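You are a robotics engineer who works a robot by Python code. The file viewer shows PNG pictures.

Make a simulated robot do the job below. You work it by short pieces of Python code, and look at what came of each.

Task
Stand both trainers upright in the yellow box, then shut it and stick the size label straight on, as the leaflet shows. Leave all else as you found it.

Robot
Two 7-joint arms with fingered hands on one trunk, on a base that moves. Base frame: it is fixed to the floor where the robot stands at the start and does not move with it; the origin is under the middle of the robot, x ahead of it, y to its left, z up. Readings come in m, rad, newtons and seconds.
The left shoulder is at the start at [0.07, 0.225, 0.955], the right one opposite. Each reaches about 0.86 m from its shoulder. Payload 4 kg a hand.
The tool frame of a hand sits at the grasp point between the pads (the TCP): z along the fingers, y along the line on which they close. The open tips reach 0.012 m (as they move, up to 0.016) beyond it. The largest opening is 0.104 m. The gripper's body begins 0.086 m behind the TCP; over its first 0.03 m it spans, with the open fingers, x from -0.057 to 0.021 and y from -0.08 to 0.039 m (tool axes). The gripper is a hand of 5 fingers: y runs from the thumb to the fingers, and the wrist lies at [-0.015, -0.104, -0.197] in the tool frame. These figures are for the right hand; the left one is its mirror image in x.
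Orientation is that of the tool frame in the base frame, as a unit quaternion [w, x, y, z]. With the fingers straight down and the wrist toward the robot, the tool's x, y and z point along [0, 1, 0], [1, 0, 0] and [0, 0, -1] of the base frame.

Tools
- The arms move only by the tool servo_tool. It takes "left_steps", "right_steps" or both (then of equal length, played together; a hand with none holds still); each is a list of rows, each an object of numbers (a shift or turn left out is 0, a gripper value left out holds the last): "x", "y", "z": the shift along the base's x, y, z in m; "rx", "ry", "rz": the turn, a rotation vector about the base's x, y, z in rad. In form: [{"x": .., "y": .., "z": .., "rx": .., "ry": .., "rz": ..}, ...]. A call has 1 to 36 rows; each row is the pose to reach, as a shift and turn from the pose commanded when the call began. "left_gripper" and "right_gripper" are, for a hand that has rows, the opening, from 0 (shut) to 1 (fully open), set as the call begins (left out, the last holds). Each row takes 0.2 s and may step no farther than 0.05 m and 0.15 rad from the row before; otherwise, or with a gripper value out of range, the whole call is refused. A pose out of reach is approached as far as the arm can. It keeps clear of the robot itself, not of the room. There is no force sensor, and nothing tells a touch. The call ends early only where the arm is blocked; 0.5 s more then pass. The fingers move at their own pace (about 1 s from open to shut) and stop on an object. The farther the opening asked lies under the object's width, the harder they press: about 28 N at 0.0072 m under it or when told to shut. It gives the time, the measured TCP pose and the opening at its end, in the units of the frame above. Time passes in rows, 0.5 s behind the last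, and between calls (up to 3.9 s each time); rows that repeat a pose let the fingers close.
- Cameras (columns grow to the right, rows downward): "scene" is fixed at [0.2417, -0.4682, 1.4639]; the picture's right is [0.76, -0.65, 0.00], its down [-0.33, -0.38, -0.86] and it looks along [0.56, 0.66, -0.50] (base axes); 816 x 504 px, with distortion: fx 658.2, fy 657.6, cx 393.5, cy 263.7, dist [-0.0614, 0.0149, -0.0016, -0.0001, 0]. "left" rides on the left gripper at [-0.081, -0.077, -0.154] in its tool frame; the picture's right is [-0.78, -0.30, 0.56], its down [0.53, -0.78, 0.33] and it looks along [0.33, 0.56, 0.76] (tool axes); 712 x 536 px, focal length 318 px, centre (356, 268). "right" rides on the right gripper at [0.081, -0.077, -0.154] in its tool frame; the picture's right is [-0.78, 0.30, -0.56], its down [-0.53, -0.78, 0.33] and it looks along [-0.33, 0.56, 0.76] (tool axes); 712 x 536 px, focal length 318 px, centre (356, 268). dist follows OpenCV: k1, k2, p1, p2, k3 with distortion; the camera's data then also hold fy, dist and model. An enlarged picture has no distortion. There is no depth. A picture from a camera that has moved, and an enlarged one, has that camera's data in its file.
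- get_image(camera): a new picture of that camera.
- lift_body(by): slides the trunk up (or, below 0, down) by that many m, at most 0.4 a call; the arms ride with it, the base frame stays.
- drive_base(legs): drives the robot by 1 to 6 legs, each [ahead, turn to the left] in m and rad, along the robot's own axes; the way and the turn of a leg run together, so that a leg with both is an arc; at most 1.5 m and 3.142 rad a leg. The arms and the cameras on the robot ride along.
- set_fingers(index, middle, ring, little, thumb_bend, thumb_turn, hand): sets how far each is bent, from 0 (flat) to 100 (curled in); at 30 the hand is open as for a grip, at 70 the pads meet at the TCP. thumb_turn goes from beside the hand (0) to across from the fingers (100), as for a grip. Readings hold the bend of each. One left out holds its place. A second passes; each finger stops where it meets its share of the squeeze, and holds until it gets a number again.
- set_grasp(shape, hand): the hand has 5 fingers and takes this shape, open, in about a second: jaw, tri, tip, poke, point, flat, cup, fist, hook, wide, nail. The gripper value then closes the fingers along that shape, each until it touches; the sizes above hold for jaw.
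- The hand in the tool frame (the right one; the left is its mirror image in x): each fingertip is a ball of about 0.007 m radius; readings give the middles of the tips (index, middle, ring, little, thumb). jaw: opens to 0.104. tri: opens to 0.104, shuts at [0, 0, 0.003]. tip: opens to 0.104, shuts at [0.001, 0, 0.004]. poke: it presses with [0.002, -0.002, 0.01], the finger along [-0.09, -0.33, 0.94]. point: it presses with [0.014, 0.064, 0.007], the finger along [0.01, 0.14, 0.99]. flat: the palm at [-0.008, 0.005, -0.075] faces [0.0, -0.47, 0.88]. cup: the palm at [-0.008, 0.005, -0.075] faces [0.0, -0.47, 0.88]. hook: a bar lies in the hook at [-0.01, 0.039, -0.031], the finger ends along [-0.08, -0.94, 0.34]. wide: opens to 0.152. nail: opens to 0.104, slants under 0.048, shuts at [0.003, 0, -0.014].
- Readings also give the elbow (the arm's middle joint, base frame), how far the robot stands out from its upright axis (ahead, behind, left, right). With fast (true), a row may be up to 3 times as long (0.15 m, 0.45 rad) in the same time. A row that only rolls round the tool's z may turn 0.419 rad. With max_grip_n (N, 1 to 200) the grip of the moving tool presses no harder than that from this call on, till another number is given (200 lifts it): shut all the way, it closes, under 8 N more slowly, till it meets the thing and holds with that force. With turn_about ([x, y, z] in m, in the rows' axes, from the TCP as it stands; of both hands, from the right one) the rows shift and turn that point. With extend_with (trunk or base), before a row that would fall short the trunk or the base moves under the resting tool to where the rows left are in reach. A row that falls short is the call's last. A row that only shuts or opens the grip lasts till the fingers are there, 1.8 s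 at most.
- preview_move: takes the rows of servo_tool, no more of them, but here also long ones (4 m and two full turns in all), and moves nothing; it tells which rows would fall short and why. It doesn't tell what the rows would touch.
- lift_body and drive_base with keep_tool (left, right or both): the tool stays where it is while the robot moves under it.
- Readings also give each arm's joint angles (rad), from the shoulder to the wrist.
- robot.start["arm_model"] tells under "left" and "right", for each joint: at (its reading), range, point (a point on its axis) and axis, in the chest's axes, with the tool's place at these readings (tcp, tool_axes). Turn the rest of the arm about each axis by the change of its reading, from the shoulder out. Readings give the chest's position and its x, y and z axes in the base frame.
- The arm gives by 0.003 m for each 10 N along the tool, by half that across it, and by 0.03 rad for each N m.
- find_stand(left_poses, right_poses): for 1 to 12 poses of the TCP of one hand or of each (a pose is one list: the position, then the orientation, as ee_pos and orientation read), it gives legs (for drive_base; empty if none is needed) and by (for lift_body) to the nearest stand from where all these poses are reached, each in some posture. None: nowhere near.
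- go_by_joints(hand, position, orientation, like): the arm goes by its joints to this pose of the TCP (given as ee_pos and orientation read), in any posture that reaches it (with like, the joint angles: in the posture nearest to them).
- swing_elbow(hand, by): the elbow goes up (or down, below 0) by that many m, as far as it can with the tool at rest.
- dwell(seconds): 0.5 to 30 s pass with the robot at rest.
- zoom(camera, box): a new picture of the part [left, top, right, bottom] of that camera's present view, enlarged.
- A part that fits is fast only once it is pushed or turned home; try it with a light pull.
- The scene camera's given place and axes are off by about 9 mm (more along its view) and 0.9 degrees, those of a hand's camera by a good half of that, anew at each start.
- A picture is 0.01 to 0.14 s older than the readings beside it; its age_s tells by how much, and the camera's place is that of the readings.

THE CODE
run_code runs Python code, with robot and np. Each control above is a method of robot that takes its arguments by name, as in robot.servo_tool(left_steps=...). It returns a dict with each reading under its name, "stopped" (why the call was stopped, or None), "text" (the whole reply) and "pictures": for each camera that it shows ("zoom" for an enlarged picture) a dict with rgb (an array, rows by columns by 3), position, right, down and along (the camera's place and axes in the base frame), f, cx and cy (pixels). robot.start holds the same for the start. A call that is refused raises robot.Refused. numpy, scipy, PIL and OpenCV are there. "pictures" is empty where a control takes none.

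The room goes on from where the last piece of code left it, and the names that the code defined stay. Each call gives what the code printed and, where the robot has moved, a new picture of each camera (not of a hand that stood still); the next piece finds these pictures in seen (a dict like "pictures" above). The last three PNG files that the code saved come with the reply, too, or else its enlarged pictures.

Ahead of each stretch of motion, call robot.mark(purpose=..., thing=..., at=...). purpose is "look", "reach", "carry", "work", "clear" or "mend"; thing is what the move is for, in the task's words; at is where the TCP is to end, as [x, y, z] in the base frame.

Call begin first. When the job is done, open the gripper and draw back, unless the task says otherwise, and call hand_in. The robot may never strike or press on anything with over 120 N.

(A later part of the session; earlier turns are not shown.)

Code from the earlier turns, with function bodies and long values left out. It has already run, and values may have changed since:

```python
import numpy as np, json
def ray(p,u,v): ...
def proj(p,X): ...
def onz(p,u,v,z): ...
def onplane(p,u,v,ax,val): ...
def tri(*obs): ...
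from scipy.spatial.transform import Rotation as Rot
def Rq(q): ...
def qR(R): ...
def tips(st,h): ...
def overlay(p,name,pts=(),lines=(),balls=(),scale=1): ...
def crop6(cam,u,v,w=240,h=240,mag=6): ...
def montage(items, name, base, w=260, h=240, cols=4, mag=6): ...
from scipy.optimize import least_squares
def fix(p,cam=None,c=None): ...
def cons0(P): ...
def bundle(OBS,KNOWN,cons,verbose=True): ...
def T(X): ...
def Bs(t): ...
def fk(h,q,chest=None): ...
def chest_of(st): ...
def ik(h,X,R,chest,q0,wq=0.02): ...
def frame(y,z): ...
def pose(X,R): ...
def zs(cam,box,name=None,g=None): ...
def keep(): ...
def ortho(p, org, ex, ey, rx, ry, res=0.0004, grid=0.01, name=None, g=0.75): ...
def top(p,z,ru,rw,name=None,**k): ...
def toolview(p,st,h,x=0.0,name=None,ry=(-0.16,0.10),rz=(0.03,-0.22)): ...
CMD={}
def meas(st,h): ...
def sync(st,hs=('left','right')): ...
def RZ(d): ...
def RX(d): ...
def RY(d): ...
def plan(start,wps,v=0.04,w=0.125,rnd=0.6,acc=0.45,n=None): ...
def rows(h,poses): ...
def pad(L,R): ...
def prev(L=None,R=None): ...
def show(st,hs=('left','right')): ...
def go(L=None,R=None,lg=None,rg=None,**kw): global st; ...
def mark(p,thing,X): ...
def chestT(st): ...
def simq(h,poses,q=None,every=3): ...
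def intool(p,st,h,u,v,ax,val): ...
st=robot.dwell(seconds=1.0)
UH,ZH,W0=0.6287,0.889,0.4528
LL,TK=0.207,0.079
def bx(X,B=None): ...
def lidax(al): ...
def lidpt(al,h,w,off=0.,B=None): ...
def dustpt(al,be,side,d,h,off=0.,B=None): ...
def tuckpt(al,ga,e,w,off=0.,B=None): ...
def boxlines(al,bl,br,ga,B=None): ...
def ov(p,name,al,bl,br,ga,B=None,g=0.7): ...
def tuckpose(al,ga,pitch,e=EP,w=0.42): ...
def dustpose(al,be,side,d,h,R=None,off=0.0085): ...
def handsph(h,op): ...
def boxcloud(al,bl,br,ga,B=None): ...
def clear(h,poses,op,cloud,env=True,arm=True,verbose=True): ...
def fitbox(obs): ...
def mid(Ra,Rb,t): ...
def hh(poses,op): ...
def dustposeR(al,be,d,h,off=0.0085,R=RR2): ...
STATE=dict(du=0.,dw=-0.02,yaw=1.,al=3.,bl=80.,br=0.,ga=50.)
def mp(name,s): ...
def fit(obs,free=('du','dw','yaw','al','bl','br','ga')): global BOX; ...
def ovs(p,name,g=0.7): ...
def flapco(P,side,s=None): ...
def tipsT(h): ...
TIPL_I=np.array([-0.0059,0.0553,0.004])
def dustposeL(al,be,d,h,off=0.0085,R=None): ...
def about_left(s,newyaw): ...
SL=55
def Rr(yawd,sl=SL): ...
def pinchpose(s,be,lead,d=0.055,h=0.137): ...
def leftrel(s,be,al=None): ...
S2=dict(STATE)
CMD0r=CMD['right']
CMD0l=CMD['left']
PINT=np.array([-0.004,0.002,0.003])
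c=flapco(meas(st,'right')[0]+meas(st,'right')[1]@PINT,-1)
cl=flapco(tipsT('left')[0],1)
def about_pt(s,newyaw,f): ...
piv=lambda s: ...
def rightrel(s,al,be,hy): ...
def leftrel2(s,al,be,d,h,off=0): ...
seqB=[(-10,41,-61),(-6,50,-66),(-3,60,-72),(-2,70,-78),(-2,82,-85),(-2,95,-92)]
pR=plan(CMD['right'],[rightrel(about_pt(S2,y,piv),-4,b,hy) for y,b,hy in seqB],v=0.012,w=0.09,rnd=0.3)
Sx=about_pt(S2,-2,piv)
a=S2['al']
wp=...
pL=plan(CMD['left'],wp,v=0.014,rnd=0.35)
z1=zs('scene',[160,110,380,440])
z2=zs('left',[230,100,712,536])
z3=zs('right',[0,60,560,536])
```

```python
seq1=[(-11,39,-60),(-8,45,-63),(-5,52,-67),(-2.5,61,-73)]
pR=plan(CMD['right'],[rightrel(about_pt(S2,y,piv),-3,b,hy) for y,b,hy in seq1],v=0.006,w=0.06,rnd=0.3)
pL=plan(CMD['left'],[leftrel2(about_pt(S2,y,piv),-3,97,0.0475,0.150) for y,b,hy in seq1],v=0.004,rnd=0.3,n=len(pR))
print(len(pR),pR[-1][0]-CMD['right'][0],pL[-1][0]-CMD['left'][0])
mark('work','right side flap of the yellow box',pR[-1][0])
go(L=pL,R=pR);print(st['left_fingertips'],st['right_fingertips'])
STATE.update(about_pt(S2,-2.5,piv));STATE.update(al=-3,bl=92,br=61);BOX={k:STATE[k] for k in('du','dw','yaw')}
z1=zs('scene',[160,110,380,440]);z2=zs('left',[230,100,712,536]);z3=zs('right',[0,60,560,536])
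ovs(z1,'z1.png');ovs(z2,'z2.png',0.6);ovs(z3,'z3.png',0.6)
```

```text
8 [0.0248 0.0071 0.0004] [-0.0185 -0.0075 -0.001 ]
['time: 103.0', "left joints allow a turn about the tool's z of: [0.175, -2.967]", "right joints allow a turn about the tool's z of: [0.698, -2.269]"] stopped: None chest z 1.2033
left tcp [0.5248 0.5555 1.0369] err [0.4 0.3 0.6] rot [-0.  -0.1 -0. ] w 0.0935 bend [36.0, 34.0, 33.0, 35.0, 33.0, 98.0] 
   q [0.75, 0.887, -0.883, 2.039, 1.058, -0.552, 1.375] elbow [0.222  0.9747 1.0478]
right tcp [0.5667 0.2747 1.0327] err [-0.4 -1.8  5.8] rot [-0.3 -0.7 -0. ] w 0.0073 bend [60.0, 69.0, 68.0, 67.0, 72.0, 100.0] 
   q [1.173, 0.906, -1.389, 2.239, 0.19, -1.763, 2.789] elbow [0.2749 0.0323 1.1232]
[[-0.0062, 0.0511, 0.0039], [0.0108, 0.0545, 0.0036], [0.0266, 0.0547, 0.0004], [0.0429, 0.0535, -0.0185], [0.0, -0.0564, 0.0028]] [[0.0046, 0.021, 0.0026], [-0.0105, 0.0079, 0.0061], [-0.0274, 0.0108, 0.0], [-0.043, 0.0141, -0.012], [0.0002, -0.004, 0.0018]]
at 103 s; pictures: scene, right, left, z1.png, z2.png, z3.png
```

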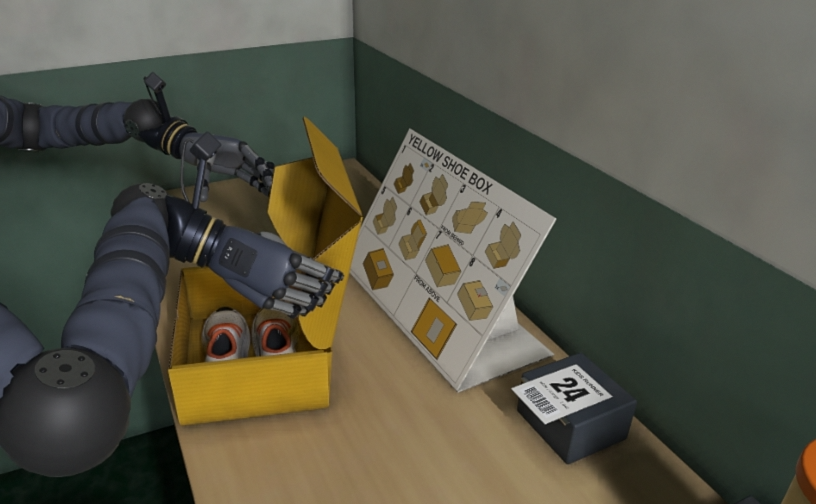

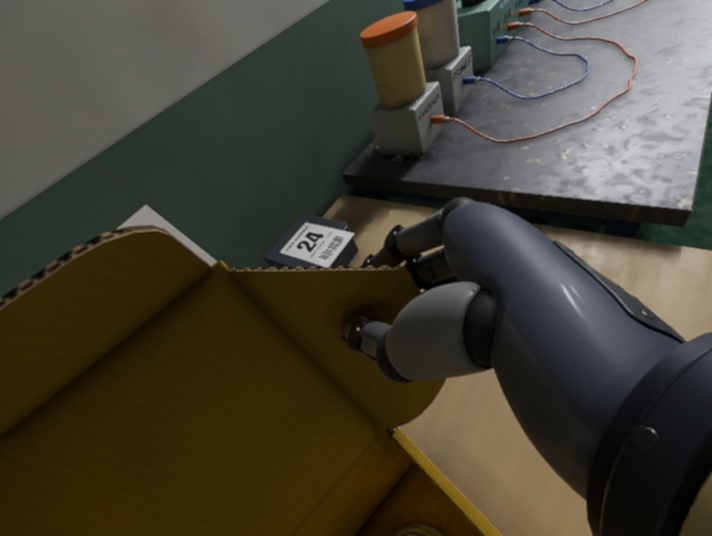

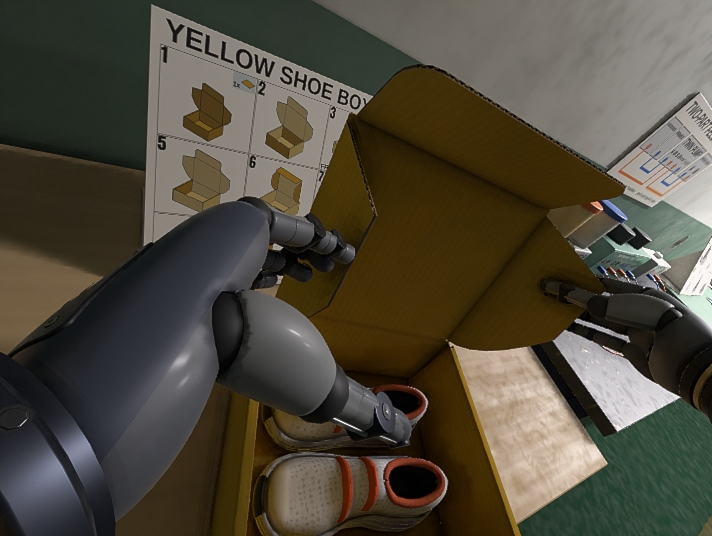

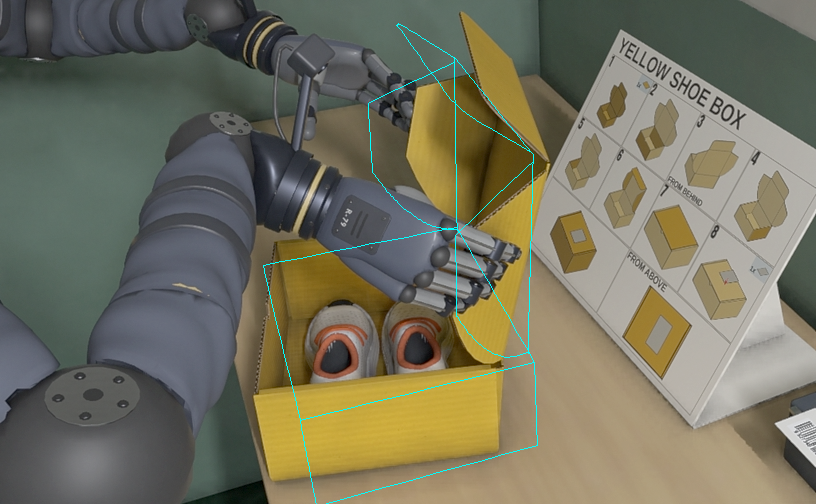

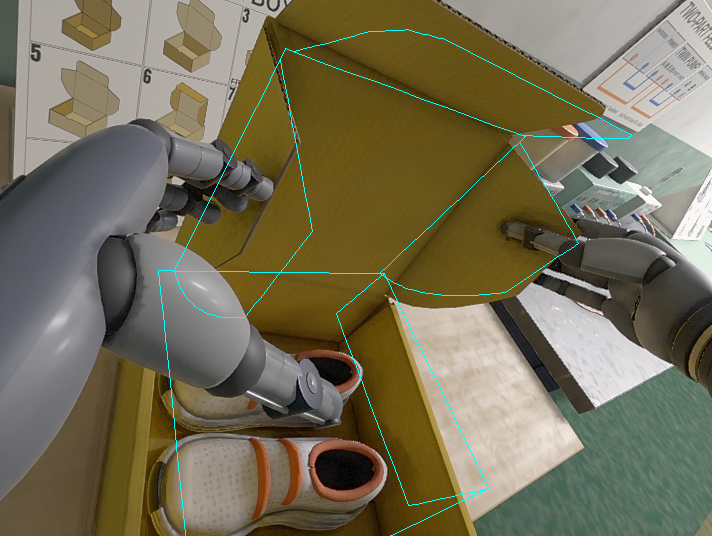

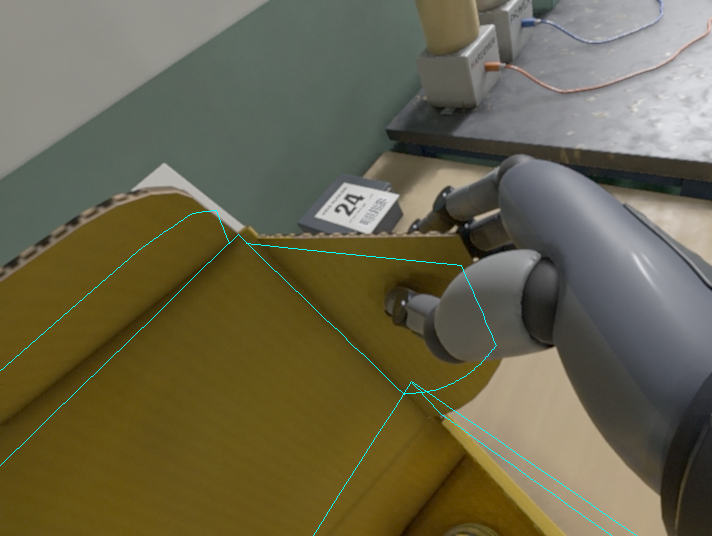

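```python
STATE.update(du=-0.026,dw=0.0,yaw=-13.5,al=-17,bl=90,br=45,ga=54)
fit([('FRt',z1,254,394),('BRt',z1,499,366),('FLt',z1,276,243),('lidR',z1,548,165),('lidL',z1,510,55),('dLt',z1,417,89),('dLb',z1,406,155),
     ('BRt',z2,394,298),('lidL',z2,270,18),('dLt',z2,299,142),('dLb',z2,239,256),('lidR',z2,513,134),
     ('lidR',z3,248,228),('BRt',z3,447,417),('tuckEdge',z1,470,50),('tuckEdge',z2,530,60),('dRt',z2,578,226),('dRt',z3,466,234)])
ovs(z1,'z1.png');ovs(z2,'z2.png');ovs(z3,'z3.png')
print([flapco(p,1).round(4) for p in tipsT('left')]);print([flapco(p,-1).round(4) for p in tipsT('right')])
print({k:mp(k,STATE) for k in('FRt','FLt','BRt','BLt')})
print('pin',flapco(meas(st,'right')[0]+meas(st,'right')[1]@PINT,-1),'cmd',flapco(CMD['right'][0]+CMD['right'][1]@PINT,-1))
```

```text
[('FRt', 3.7), ('BRt', 2.4), ('FLt', 0.9), ('lidR', 2.6), ('lidL', 4.4), ('dLt', 3.5), ('dLb', 3.0), ('BRt', 2.9), ('lidL', 2.6), ('dLt', 3.1), ('dLb', 4.2), ('lidR', 1.8), ('lidR', 2.7), ('BRt', 6.1), ('tuckEdge', 0.8), ('tuckEdge', -1.1), ('dRt', 5.1), ('dRt', 6.1)]
{'du': -0.0243, 'dw': -0.001, 'yaw': -13.3792, 'al': -15.2793, 'bl': 101.5522, 'br': 42.8673, 'ga': 55.0674}
[array([0.0914, 0.1326, 0.009 ]), array([0.0843, 0.1183, 0.0157]), array([0.0809, 0.1053, 0.0246]), array([0.0809, 0.0969, 0.0482]), array([0.1939, 0.0996, 0.0082])]
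[array([0.0524, 0.1453, 0.0173]), array([0.0511, 0.1282, 0.0063]), array([0.0638, 0.1152, 0.0073]), array([0.0813, 0.1056, 0.0066]), array([ 0.0472,  0.138 , -0.0065])]
{'FRt': array([0.3631, 0.3463, 0.886 ]), 'FLt': array([0.4254, 0.6074, 0.886 ]), 'BRt': array([0.5725, 0.2957, 0.886 ]), 'BLt': array([0.6348, 0.5574, 0.886 ])}
pin [ 0.0496  0.1345 -0.0004] cmd [ 0.0472  0.1288 -0.0006]
at 103 s; pictures: z1.png, z2.png, z3.png
```

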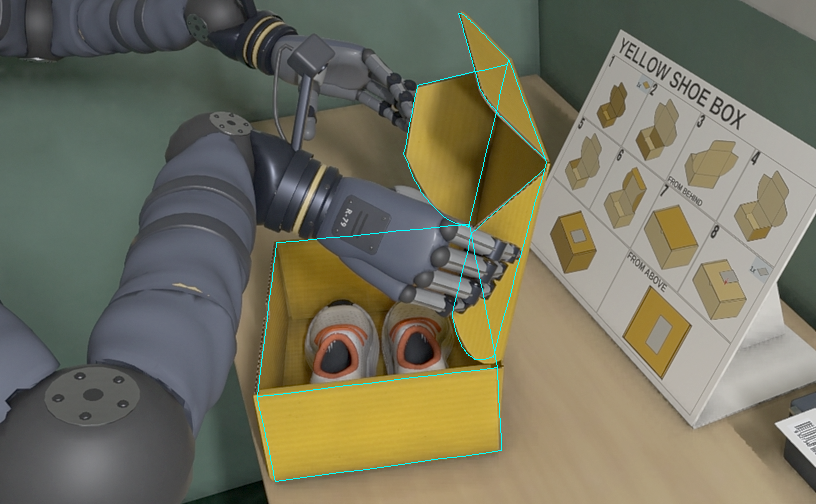

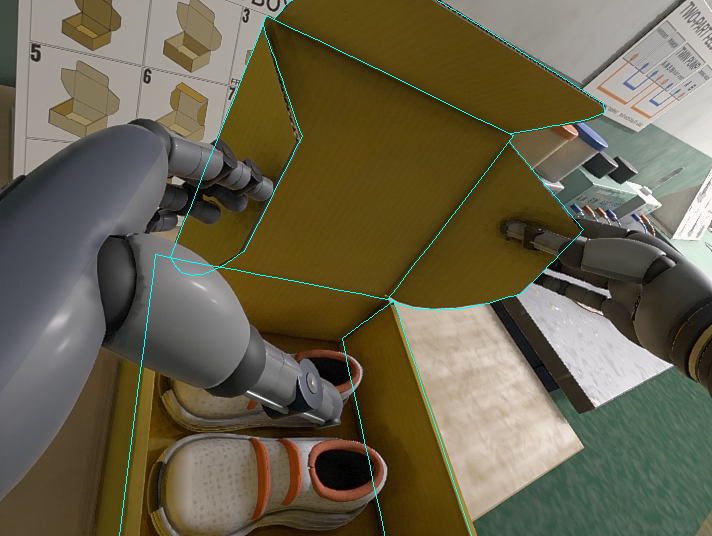

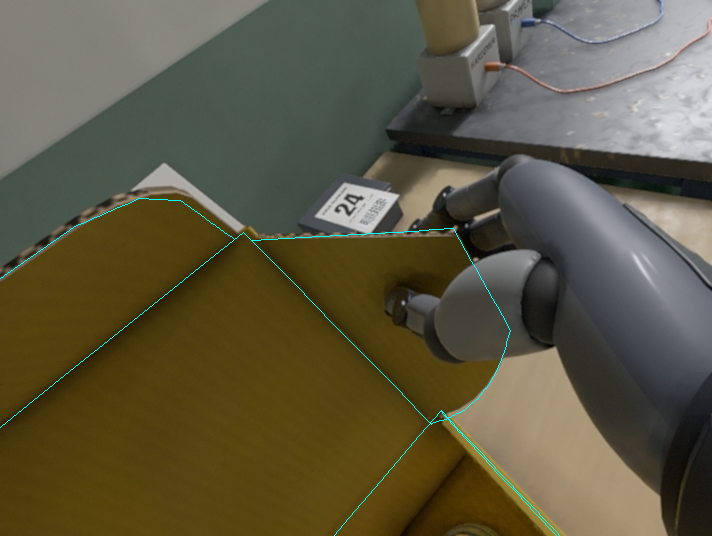

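```python
S3=dict(STATE)
def rpin(al,be,hy,d=0.049,h=0.132,s=None):
    R=Rr(hy);return dustpt(al,be,-1,d,h,-0.0005,s or S3)-R@PINT,R
RL2=CMD['left'][1]
def lidx(al,be,d,h,off=0.009,s=None,R=None):
    R=RL2 if R is None else R
    return dustpt(al,be,1,d,h,off,s or S3)-R@TIPL_I,R
print(rpin(-15.3,42.9,-73)[0]-CMD['right'][0],lidx(-15.3,101.5,0.0914,0.1326)[0]-CMD['left'][0])
seq=[(-11,49,-77,99,0.080,0.138),(-6,59,-82,97,0.068,0.144),(-2.5,72,-87,96,0.058,0.148),(-1,83,-90,95,0.054,0.149),(0,93,-92,95,0.052,0.15)]
pR=plan(CMD['right'],[rpin(a,b,hy) for a,b,hy,_,_,_ in seq],v=0.009,w=0.06,rnd=0.3)
pL=plan(CMD['left'],[lidx(a,bl,d,h) for a,_,_,bl,d,h in seq],v=0.004,rnd=0.3,n=len(pR))
print(pR[-1][0]-CMD['right'][0],pL[-1][0]-CMD['left'][0])
prev(L=pL,R=pR);simq('right',pR,every=2)
SL_=handsph('left',0.92);PLw=pL[-1][0]+SL_[:,:3]@pL[-1][1].T;SL_save=SL
S=handsph('right',0);Pw=pR[-1][0]+S[:,:3]@pR[-1][1].T
print('hand gap',(np.linalg.norm(Pw[:,None]-PLw[None],axis=2)-S[:,3][:,None]-SL_[:,3][None]).min())
o=clear('right',pR[-1:],0.0,boxcloud(0,95,93,55),arm=False)
```

```text
[-0.0006 -0.0012  0.0034] [-0.0038  0.0003  0.001 ]
[-0.0408  0.0483 -0.0009] [-0.0001  0.0136 -0.001 ]
10 rows: every row is in reach
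left fingertips at the last pose, as now bent (base frame): [[0.704, 0.391, 1.04], [0.71, 0.397, 1.025], [0.712, 0.406, 1.012], [0.717, 0.429, 1.005], [0.601, 0.422, 1.035]]
right fingertips at the last pose, as now bent (base frame): [[0.592, 0.153, 1.028], [0.589, 0.169, 1.013], [0.575, 0.169, 1.003], [0.556, 0.172, 0.997], [0.596, 0.178, 1.025]]
0 [0.5654 0.2772 1.0274] [ 1.17  0.89 -1.39  2.23  0.2  -1.78  2.8 ] 0.0 0.0 elb [0.278 0.034 1.12 ] wr [0.373 0.329 1.128]
2 [0.5526 0.2834 1.0305] [ 1.17  0.83 -1.39  2.25  0.2  -1.91  2.84] 0.0 0.0 elb [0.29  0.047 1.114] wr [0.364 0.349 1.131]
4 [0.5388 0.2942 1.0295] [ 1.3   0.77 -1.54  2.25  0.29 -2.01  3.  ] 0.003 0.026 elb [0.311 0.061 1.137] wr [0.357 0.368 1.131]
6 [0.529  0.3086 1.0276] [ 1.25  0.76 -1.5   2.25  0.28 -2.01  3.  ] 0.0147 0.126 elb [0.311 0.065 1.127] wr [0.357 0.372 1.13 ]
8 [0.5264 0.3228 1.0262] [ 1.22  0.73 -1.47  2.22  0.28 -2.01  3.  ] 0.0227 0.193 elb [0.314 0.072 1.118] wr [0.361 0.379 1.129]
9 [0.5263 0.3248 1.026 ] [ 1.22  0.73 -1.46  2.22  0.28 -2.01  3.  ] 0.0237 0.201 elb [0.315 0.073 1.117] wr [0.361 0.38  1.129]
hand gap 0.14088101017528032
0 [0.526 0.325 1.026] {'dustR': (-5, 9)}
at 103 s; pictures: scene
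```

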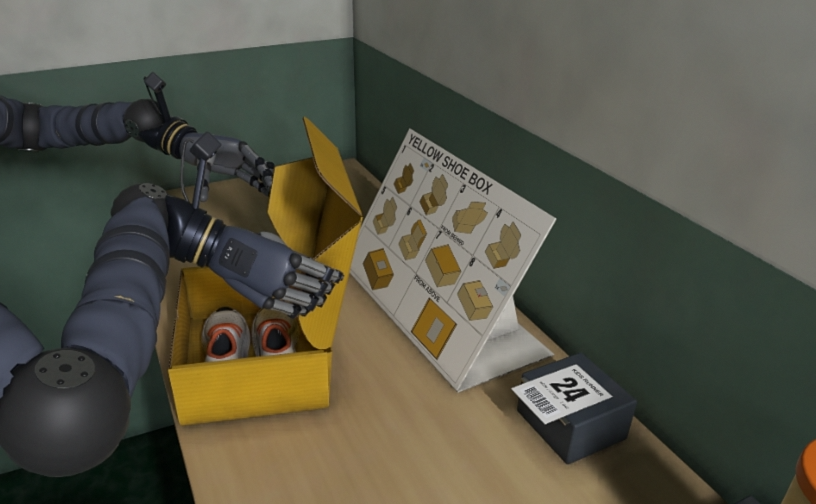

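```python
seq=[(-11,49,-77,99,0.080,0.138),(-6,59,-81,97,0.068,0.144),(-2.5,72,-85,96,0.058,0.148),(-1,83,-88,95,0.054,0.149),(0,93,-90,95,0.052,0.15)]
pR=plan(CMD['right'],[rpin(a,b,hy,h=0.1315) for a,b,hy,_,_,_ in seq],v=0.008,w=0.06,rnd=0.3)
pL=plan(CMD['left'],[lidx(a,bl,d,h) for a,_,_,bl,d,h in seq],v=0.004,rnd=0.3,n=len(pR))
mark('work','right side flap of the yellow box',pR[-1][0])
go(L=pL,R=pR);print(st['left_fingertips'],st['right_fingertips'])
STATE.update(al=0,bl=95,br=93)
z1=zs('scene',[160,110,380,440]);z2=zs('left',[230,100,712,536]);z3=zs('right',[0,60,560,536])
ovs(z1,'z1.png');ovs(z2,'z2.png',0.6);ovs(z3,'z3.png',0.6)
```

```text
['time: 107.7', "left joints allow a turn about the tool's z of: [0.175, -2.967]", "right joints allow a turn about the tool's z of: [0.175, -6.283]"] stopped: None chest z 1.2027
left tcp [0.5242 0.5689 1.0352] err [-0.2  0.  -0.1] rot [-0. -0. -0.] w 0.0937 bend [36.0, 34.0, 33.0, 35.0, 33.0, 98.0] 
   q [0.752, 0.925, -0.885, 2.033, 1.121, -0.525, 1.328] elbow [0.2138 0.9802 1.059 ]
right tcp [0.5253 0.3235 1.0265] err [-1.  -1.3  1. ] rot [-0.3 -0.1 -0.3] w 0.0073 bend [60.0, 69.0, 70.0, 67.0, 71.0, 100.0] 
   q [0.337, -0.021, -0.541, 2.171, -0.949, -1.873, 1.888] elbow [0.1947 0.2957 0.8974]
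[[-0.0057, 0.051, 0.0049], [0.0108, 0.0545, 0.0036], [0.0266, 0.0547, 0.0004], [0.0429, 0.0535, -0.0185], [0.0, -0.0564, 0.0028]] [[0.0046, 0.021, 0.0026], [-0.012, 0.007, 0.0056], [-0.0269, 0.0091, -0.0007], [-0.0423, 0.0129, -0.0121], [0.0002, -0.004, 0.0018]]
at 108 s; pictures: scene, right, left, z1.png, z2.png, z3.png
```

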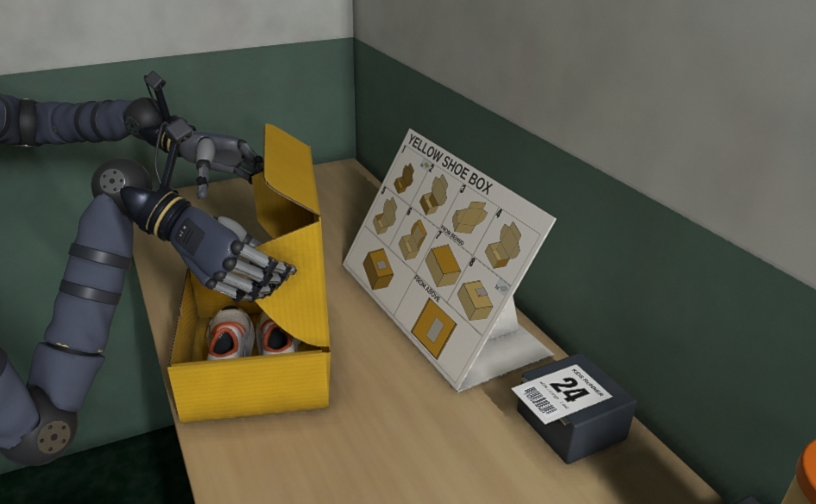

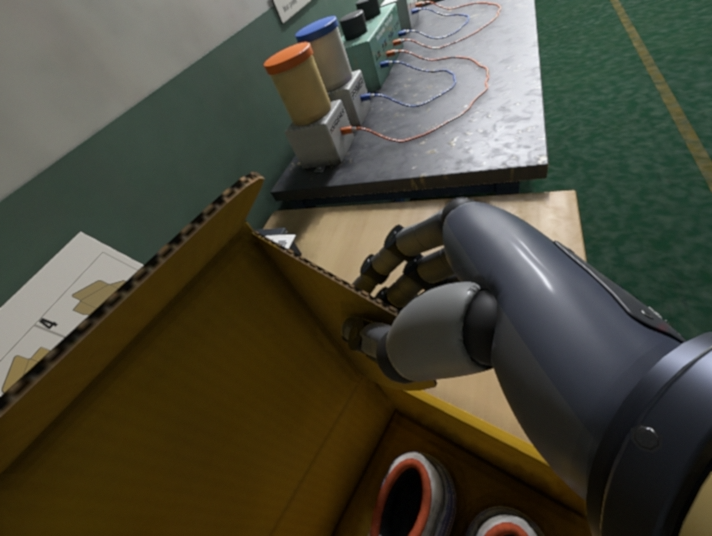

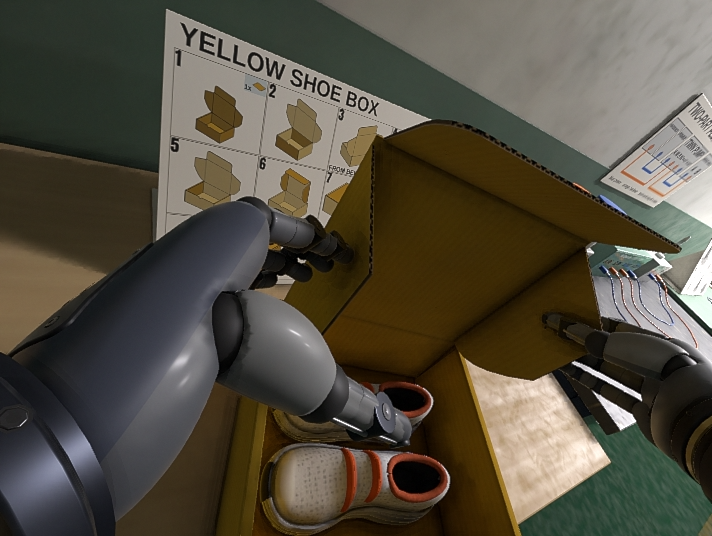

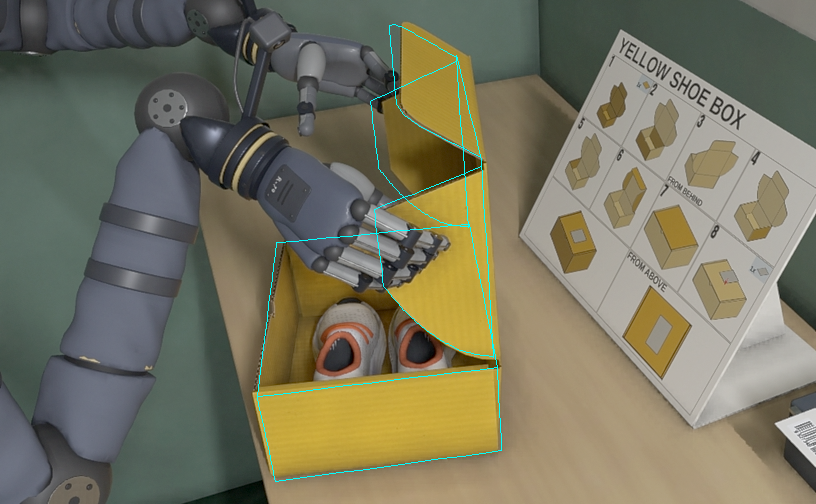

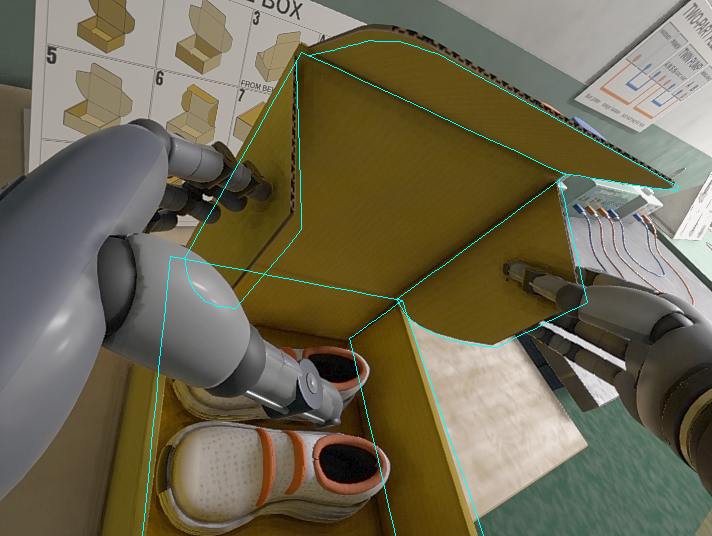

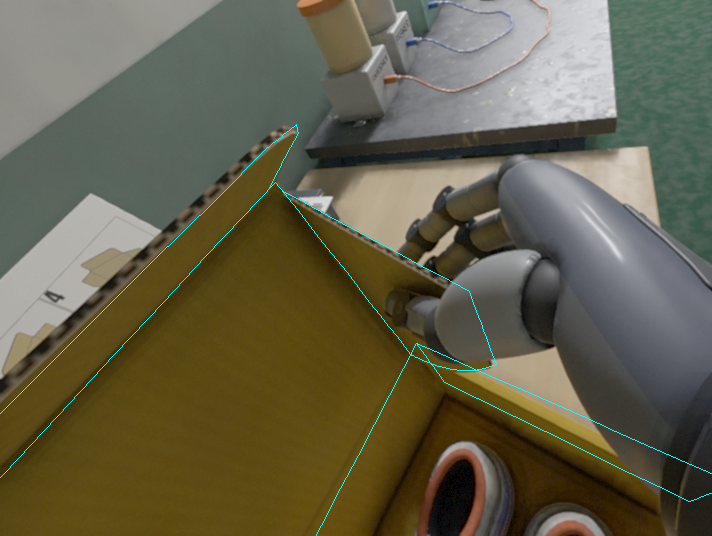

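```python
z4=zs('scene',[290,320,360,380],'z1.png',g=0.7)
z5=zs('left',[420,310,540,400],'z2.png',g=0.55)
z6=zs('right',[350,340,470,430],'z3.png',g=0.55)
fit([('FRt',z1,253,390),('BRt',z1,498,364),('lidR',z1,486,162),('lidL',z1,469,56),('dLt',z1,383,101),('dLb',z1,387,169),
     ('BRt',z2,403,299),('lidL',z2,302,43),('dLt',z2,293,214),('lidR',z2,565,175),('dRb',z2,493,347),('leftTop',z2,146,520),('rightTop',z2,475,525),
     ('lidR',z3,279,186),('tuckEdge',z1,401,70),('tuckEdge',z2,560,105)])
print([flapco(p,1).round(4) for p in tipsT('left')]);print([flapco(p,-1).round(4) for p in tipsT('right')])
print({k:mp(k,STATE) for k in('FRt','FLt','BRt','BLt')})
print('pin',flapco(meas(st,'right')[0]+meas(st,'right')[1]@PINT,-1),'cmd',flapco(CMD['right'][0]+CMD['right'][1]@PINT,-1))
```

```text
[('FRt', 5.3), ('BRt', 4.2), ('lidR', 2.7), ('lidL', 2.2), ('dLt', 1.9), ('dLb', 3.0), ('BRt', 1.4), ('lidL', 0.7), ('dLt', 1.9), ('lidR', 1.0), ('dRb', 1.3), ('leftTop', 7.3), ('rightTop', 0.5), ('lidR', 3.1), ('tuckEdge', -0.7), ('tuckEdge', 0.4)]
{'du': -0.0172, 'dw': 0.0003, 'yaw': -15.6573, 'al': 0.1403, 'bl': 95.6794, 'br': 93.1416, 'ga': 51.6641}
[array([0.0674, 0.1495, 0.0081]), array([0.0654, 0.1351, 0.0167]), array([0.0669, 0.1221, 0.0262]), array([0.0723, 0.1153, 0.0496]), array([ 0.174 ,  0.1454, -0.0063])]
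[array([0.0405, 0.14  , 0.0186]), array([0.0516, 0.1246, 0.0077]), array([0.0639, 0.116 , 0.014 ]), array([0.0799, 0.11  , 0.0234]), array([ 0.0514,  0.1367, -0.0041])]
{'FRt': array([0.3661, 0.3531, 0.886 ]), 'FLt': array([0.4387, 0.6115, 0.886 ]), 'BRt': array([0.5733, 0.2942, 0.886 ]), 'BLt': array([0.646 , 0.5532, 0.886 ])}
pin [0.0509 0.1326 0.0021] cmd [0.0504 0.1316 0.0005]
at 108 s; pictures: z1.png, z2.png, z3.png
```

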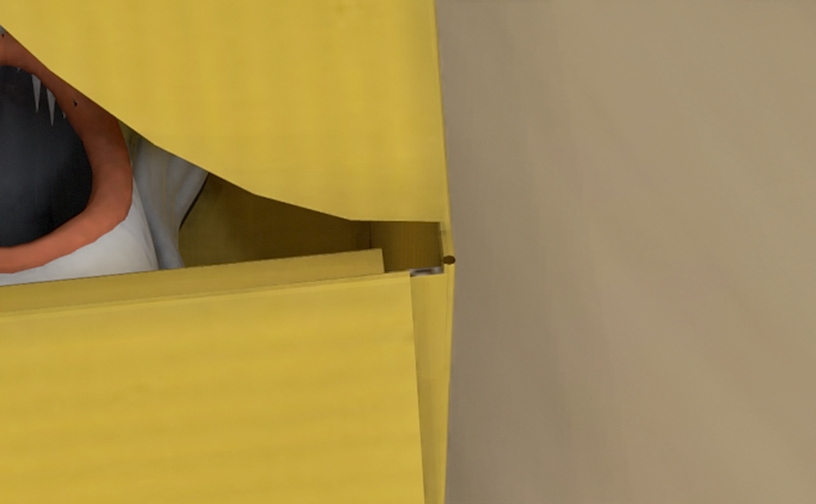

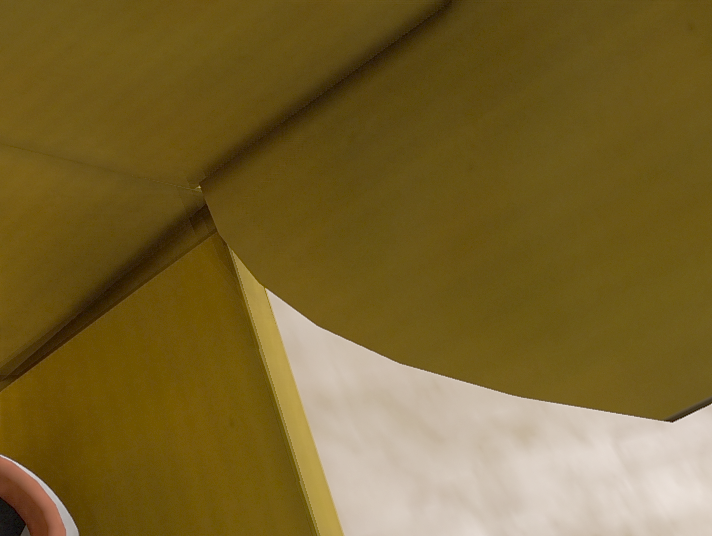

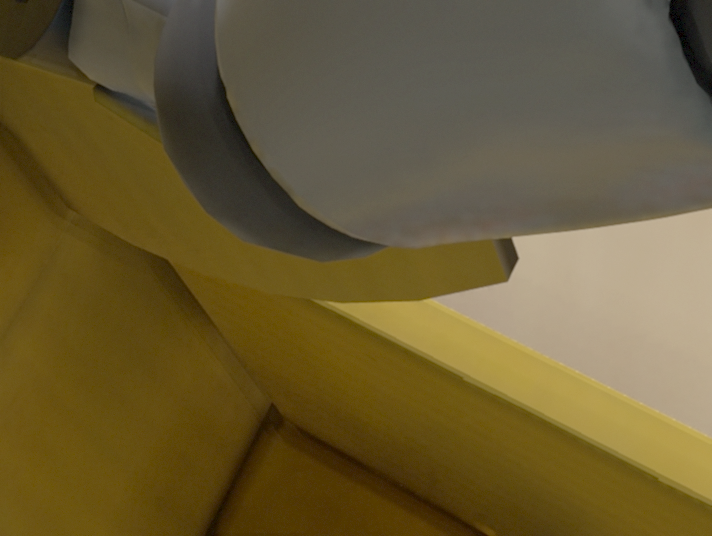

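```python
def lidpt(al,h,w,off=0.,B=None):
    B=B or BOX;t,n=lidax(al);return bx(np.array([UH+B.get('bk',0),w,ZH])+h*t+off*n,B)
def dustpt(al,be,side,d,h,off=0.,B=None):
    B=B or BOX;t,n=lidax(al);b=np.radians(be);s=np.array([0,side,0.])
    return bx(np.array([UH+B.get('bk',0),W0+side*0.1222,ZH])+h*t+d*(np.cos(b)*s-np.sin(b)*n)+off*(np.cos(b)*n+np.sin(b)*s),B)
def tuckpt(al,ga,e,w,off=0.,B=None):
    B=B or BOX;t,n=lidax(al);t2,n2=lidax(al+ga);return bx(np.array([UH+B.get('bk',0),w,ZH])+LL*t+e*t2+off*n2,B)
STATE['bk']=0.006
def fit(obs,free=('du','dw','yaw','al','bl','br','ga','bk')):
    global BOX
    rays=[]
    for n,p,u,v in obs:
        o,d=ray(fix(p),u,v);rays.append((n,T(o),T(d),0.001 if p['cam']=='scene' else 0.002))
    sc=dict(du=.02,dw=.02,yaw=5,al=20,bl=30,br=30,ga=30,bk=0.005)
    def f(x,det=False):
        s=dict(STATE);s.update(zip(free,x));r=[];dd=[]
        for n,o,d,sg in rays:
            X=mp(n,s)
            if X.ndim==1: e=(X-o)-d*((X-o)@d);r+=list(e/sg);dd.append((n,round(np.linalg.norm(e)*1000,1)))
            else:
                c=np.cross(X[1]-X[0],d);e=(X[0]-o)@c/np.linalg.norm(c);r.append(e/sg);dd.append((n,round(e*1000,1)))
        r+=[(s[k]-STATE[k])/sc[k]*0.5 for k in free]
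        return dd if det else np.array(r)
    s=least_squares(f,[STATE[k] for k in free],loss='soft_l1',x_scale=[sc[k] for k in free])
    print([(n,float(e)) for n,e in f(s.x,True)]);STATE.update({k:float(v) for k,v in zip(free,s.x)});BOX={k:STATE[k] for k in('du','dw','yaw','bk')}
    print({k:round(float(v),4) for k,v in STATE.items()})
fit([('FRt',z1,253,390),('BRt',z4,411,276),('lidR',z1,486,162),('lidL',z1,469,56),('dLt',z1,383,101),('dLb',z1,387,169),('FRb',z1,272,476),
     ('lidL',z2,302,43),('dLt',z2,293,214),('lidR',z2,565,175),('dRb',z5,672,421),('leftTop',z2,130,520),('rightTop',z5,340,530),
     ('lidR',z3,279,186),('tuckEdge',z1,401,70),('tuckEdge',z2,560,105),('dRb',z6,512,265)])
print([flapco(p,1).round(4) for p in tipsT('left')]);print('pin',flapco(CMD['right'][0]+CMD['right'][1]@PINT,-1))
S4=dict(STATE);CMD0r=CMD['right'];CMD0l=CMD['left']
cR=flapco(CMD0r[0]+CMD0r[1]@PINT,-1);cL=flapco(CMD0l[0]+CMD0l[1]@TIPL_I,1)
def lidrot(deg,s): 
    A=RZ(s['yaw']);return A@RY(-deg)@A.T
def rtilt(al,rot,bk,dh=0):
    s=dict(S4);s['bk']=bk;R=lidrot(rot,s)@CMD0r[1]
    return dustpt(al,S4['br'],-1,cR[0],cR[1]+dh,cR[2],s)-R@PINT,R
for al,rot in[(20,20),(30,28),(40,30),(45,30),(48,30),(45,25),(45,35)]:
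    print(al,rot,end=' ');o=clear('right',[rtilt(al,rot,0.002)],0.0,boxcloud(al,95,93,53),arm=False)
```

```text
[('FRt', 1.4), ('BRt', 0.2), ('lidR', 2.5), ('lidL', 0.9), ('dLt', 0.3), ('dLb', 4.1), ('FRb', 0.2), ('lidL', 0.8), ('dLt', 2.9), ('lidR', 1.0), ('dRb', 0.8), ('leftTop', -0.5), ('rightTop', -0.6), ('lidR', 3.2), ('tuckEdge', -0.6), ('tuckEdge', 1.5), ('dRb', 0.5)]
{'du': -0.0214, 'dw': 0.0021, 'yaw': -15.8934, 'al': 0.2551, 'bl': 96.7019, 'br': 92.3594, 'ga': 52.5969, 'bk': 0.0058}
[array([0.0688, 0.1496, 0.009 ]), array([0.0667, 0.1352, 0.0177]), array([0.0681, 0.1223, 0.0271]), array([0.0731, 0.1155, 0.0507]), array([ 0.1755,  0.1458, -0.0038])]
pin [0.0509 0.1317 0.0002]
20 20 0 [0.481 0.338 1.   ] {'dustR': (-4, 9)} 
30 28 0 [0.464 0.342 0.982] {'dustR': (-4, 9)} 
40 30 0 [0.451 0.346 0.961] {'dustR': (-5, 9)} 
45 30 0 [0.446 0.348 0.95 ] {'walls': (15, 39), 'dustR': (-5, 9)} 
48 30 0 [0.443 0.349 0.943] {'walls': (9, 39), 'dustR': (-5, 9)} 
45 25 0 [0.446 0.348 0.95 ] {'walls': (17, 39), 'dustR': (-5, 9)} 
45 35 0 [0.445 0.348 0.95 ] {'walls': (11, 58), 'dustR': (-5, 9)}
at 108 s; pictures: none, as the robot has not moved
```

```python
def rtilt(al,rot,bk,db=1.5):
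    s=dict(S4);s['bk']=bk;R=lidrot(rot,s)@CMD0r[1]
    return dustpt(al,S4['br']+db,-1,cR[0],cR[1],cR[2],s)-R@PINT,R
def ltilt(al,bk):
    s=dict(S4);s['bk']=bk
    return dustpt(al,S4['bl']-1,1,cL[0],cL[1],cL[2],s)-CMD0l[1]@TIPL_I,CMD0l[1]
seq=[(8,8,0.004),(16,15,0.003),(26,22,0.002)];seq2=[(34,25,0.001),(41,27,0.001),(48,28,0.001)]
pR=plan(CMD['right'],[rtilt(*x) for x in seq],v=0.012,w=0.07,rnd=0.3)
pL=plan(CMD['left'],[ltilt(x[0],x[2]) for x in seq],v=0.0145,rnd=0.3,n=len(pR))
pR2=plan(pR[-1],[rtilt(*x) for x in seq2],v=0.012,w=0.07,rnd=0.3)
pL2=plan(pL[-1],[ltilt(x[0],x[2]) for x in seq2],v=0.0145,rnd=0.3,n=len(pR2))
prev(L=pL+pL2,R=pR+pR2)
o=clear('right',(pR+pR2)[2::3],0.0,{'walls':boxcloud(48,95,93,53)['walls']})
mark('work','lid of the yellow box',pR2[-1][0])
go(L=pL,R=pR);print(st['left_fingertips'],st['right_fingertips'])
STATE.update(al=26,bk=0.002,br=93.8,bl=95.7);BOX['bk']=0.002
z1=zs('scene',[140,130,380,440]);z2=zs('left',[130,20,712,536]);z3=zs('scene',[250,300,350,380],'z3.png',g=0.7)
ovs(z1,'z1.png');ovs(z2,'z2.png',0.6)
```

```text
16 rows: every row is in reach
left fingertips at the last pose, as now bent (base frame): [[0.623, 0.44, 0.942], [0.63, 0.447, 0.927], [0.632, 0.456, 0.914], [0.637, 0.479, 0.907], [0.521, 0.472, 0.937]]
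right fingertips at the last pose, as now bent (base frame): [[0.516, 0.201, 0.95], [0.52, 0.212, 0.931], [0.51, 0.211, 0.918], [0.496, 0.208, 0.905], [0.522, 0.225, 0.943]]
0 [0.511 0.33  1.019] {} (array([ 0.25,  0.03, -0.62,  2.2 , -1.02, -1.8 ,  2.01]), np.float64(0.0))
1 [0.485 0.338 1.002] {} 
2 [0.471 0.342 0.99 ] {} 
3 [0.458 0.346 0.973] {} (array([ 0.03,  0.21, -0.86,  2.13, -1.36, -1.67,  2.53]), np.float64(0.0))
4 [0.443 0.35  0.946] {'walls': (12, 39)} 
['time: 110.0', "left joints allow a turn about the tool's z of: [0.175, -2.269]", "right joints allow a turn about the tool's z of: [0.698, -6.109]"] stopped: None chest z 1.2021
left tcp [0.466  0.5877 0.9927] err [1.3 0.7 0.8] rot [-0.  -0.1 -0. ] w 0.0938 bend [36.0, 34.0, 33.0, 35.0, 33.0, 98.0] 
   q [0.518, 1.065, -0.848, 2.175, 0.981, -0.386, 1.386] elbow [0.1568 1.0053 1.0565]
right tcp [0.4681 0.3415 0.9906] err [-3.2 -0.3  1.1] rot [-0.1 -0.2 -0.7] w 0.0069 bend [60.0, 69.0, 70.0, 67.0, 71.0, 100.0] 
   q [0.054, 0.161, -0.806, 2.169, -1.309, -1.663, 2.407] elbow [0.1017 0.2364 0.8754]
[[-0.0064, 0.0505, 0.0055], [0.0108, 0.0545, 0.0036], [0.0266, 0.0547, 0.0004], [0.0429, 0.0535, -0.0185], [0.0, -0.0564, 0.0028]] [[0.0046, 0.021, 0.0026], [-0.0117, 0.0056, 0.0057], [-0.0272, 0.0076, -0.0011], [-0.0423, 0.0129, -0.0121], [0.0002, -0.004, 0.0018]]
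at 110 s; pictures: scene, right, left, z3.png, z1.png, z2.png
```

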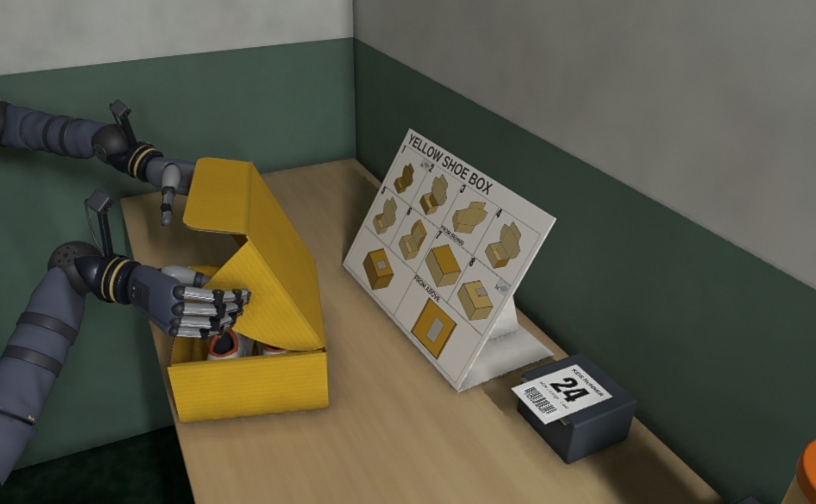

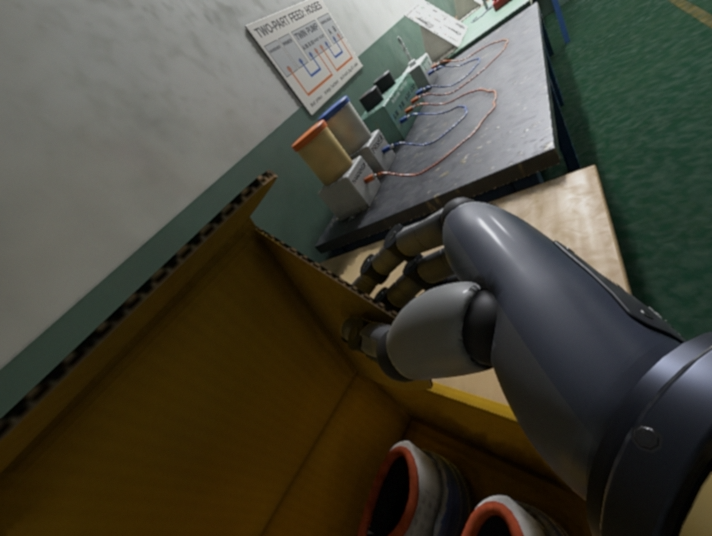

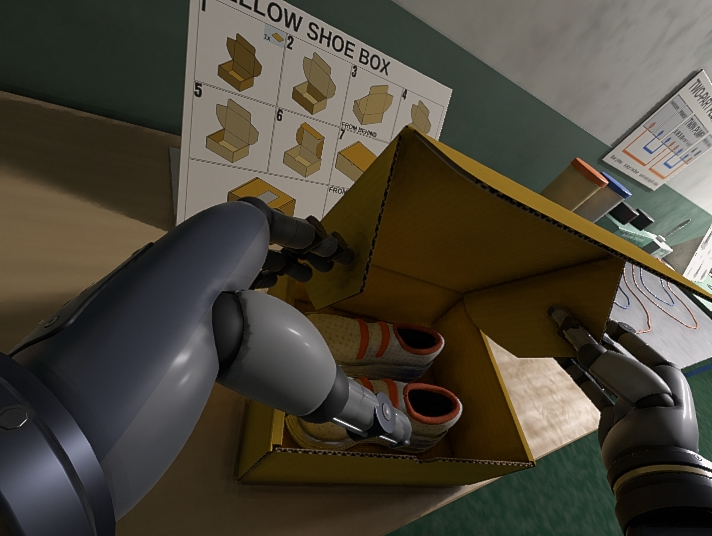

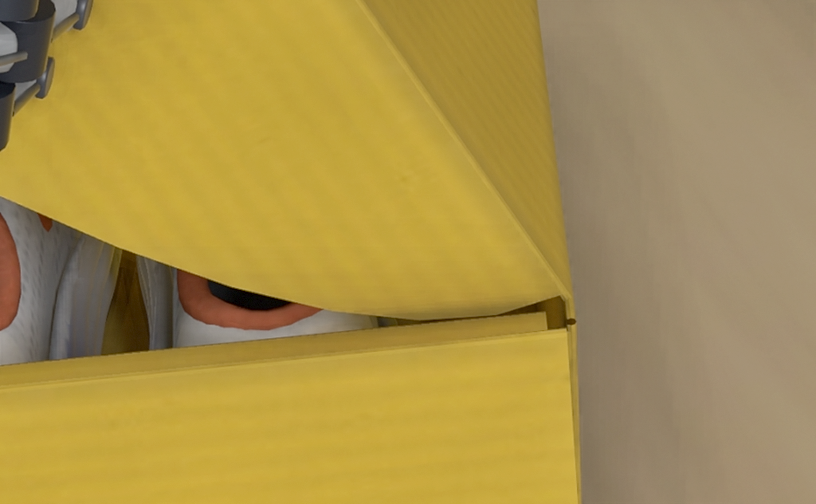

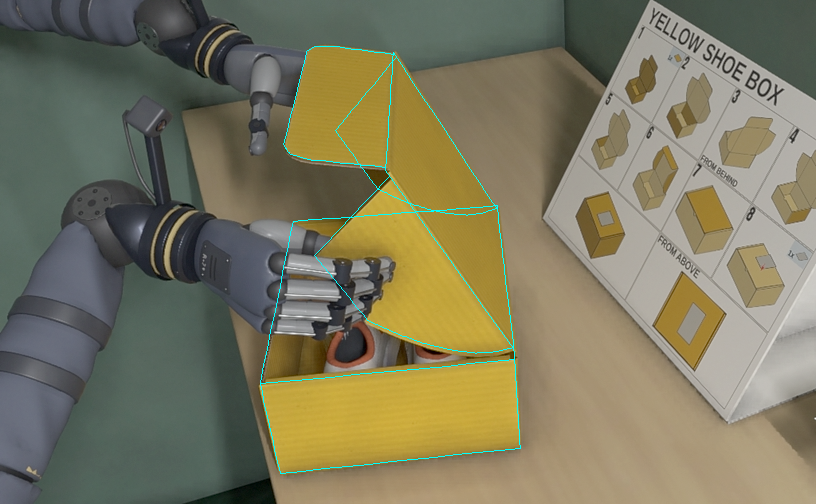

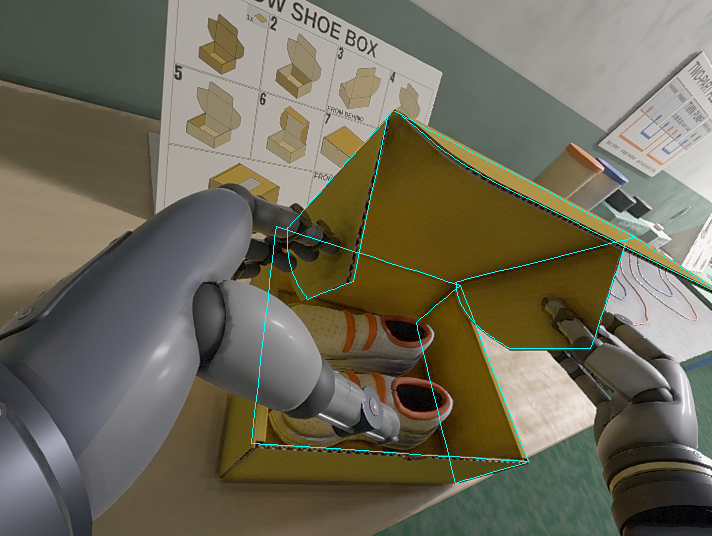

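```python
mark('work','lid of the yellow box',pR2[-1][0])
go(L=pL2,R=pR2);print(st['left_fingertips'],st['right_fingertips'])
STATE.update(al=48,bk=0.001);BOX['bk']=0.001
z1=zs('scene',[140,170,380,440]);z2=zs('left',[130,20,712,536]);z3=zs('scene',[200,290,350,400],'z3.png',g=0.7)
ovs(z1,'z1.png');ovs(z2,'z2.png',0.6)
```

```text
['time: 112.6', "left joints allow a turn about the tool's z of: [6.283, -3.142]", "right joints allow a turn about the tool's z of: [0.873, -5.934]"] stopped: None chest z 1.2021
left tcp [0.4339 0.5939 0.9392] err [-0.3 -1.8  1.7] rot [-0.  -0.1 -0. ] w 0.0934 bend [36.0, 34.0, 33.0, 35.0, 33.0, 98.0] 
   q [0.326, 1.082, -0.843, 2.166, 0.852, -0.251, 1.374] elbow [0.1267 1.0091 1.0483]
right tcp [0.4397 0.3497 0.944 ] err [-2.8 -0.3  0.5] rot [-0.4 -0.2 -0.4] w 0.0045 bend [62.0, 69.0, 71.0, 69.0, 70.0, 100.0] 
   q [-0.051, 0.22, -0.881, 2.047, -1.459, -1.637, 2.683] elbow [0.0655 0.2192 0.8773]
[[-0.0069, 0.0507, 0.0051], [0.0108, 0.0545, 0.0036], [0.0266, 0.0547, 0.0004], [0.0429, 0.0535, -0.0185], [0.0, -0.0564, 0.0028]] [[0.0056, 0.0198, 0.0035], [-0.0117, 0.0056, 0.0057], [-0.0273, 0.0058, -0.0018], [-0.0419, 0.0118, -0.0128], [-0.0001, -0.0044, 0.0022]]
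at 113 s; pictures: scene, right, left, z3.png, z1.png, z2.png
```

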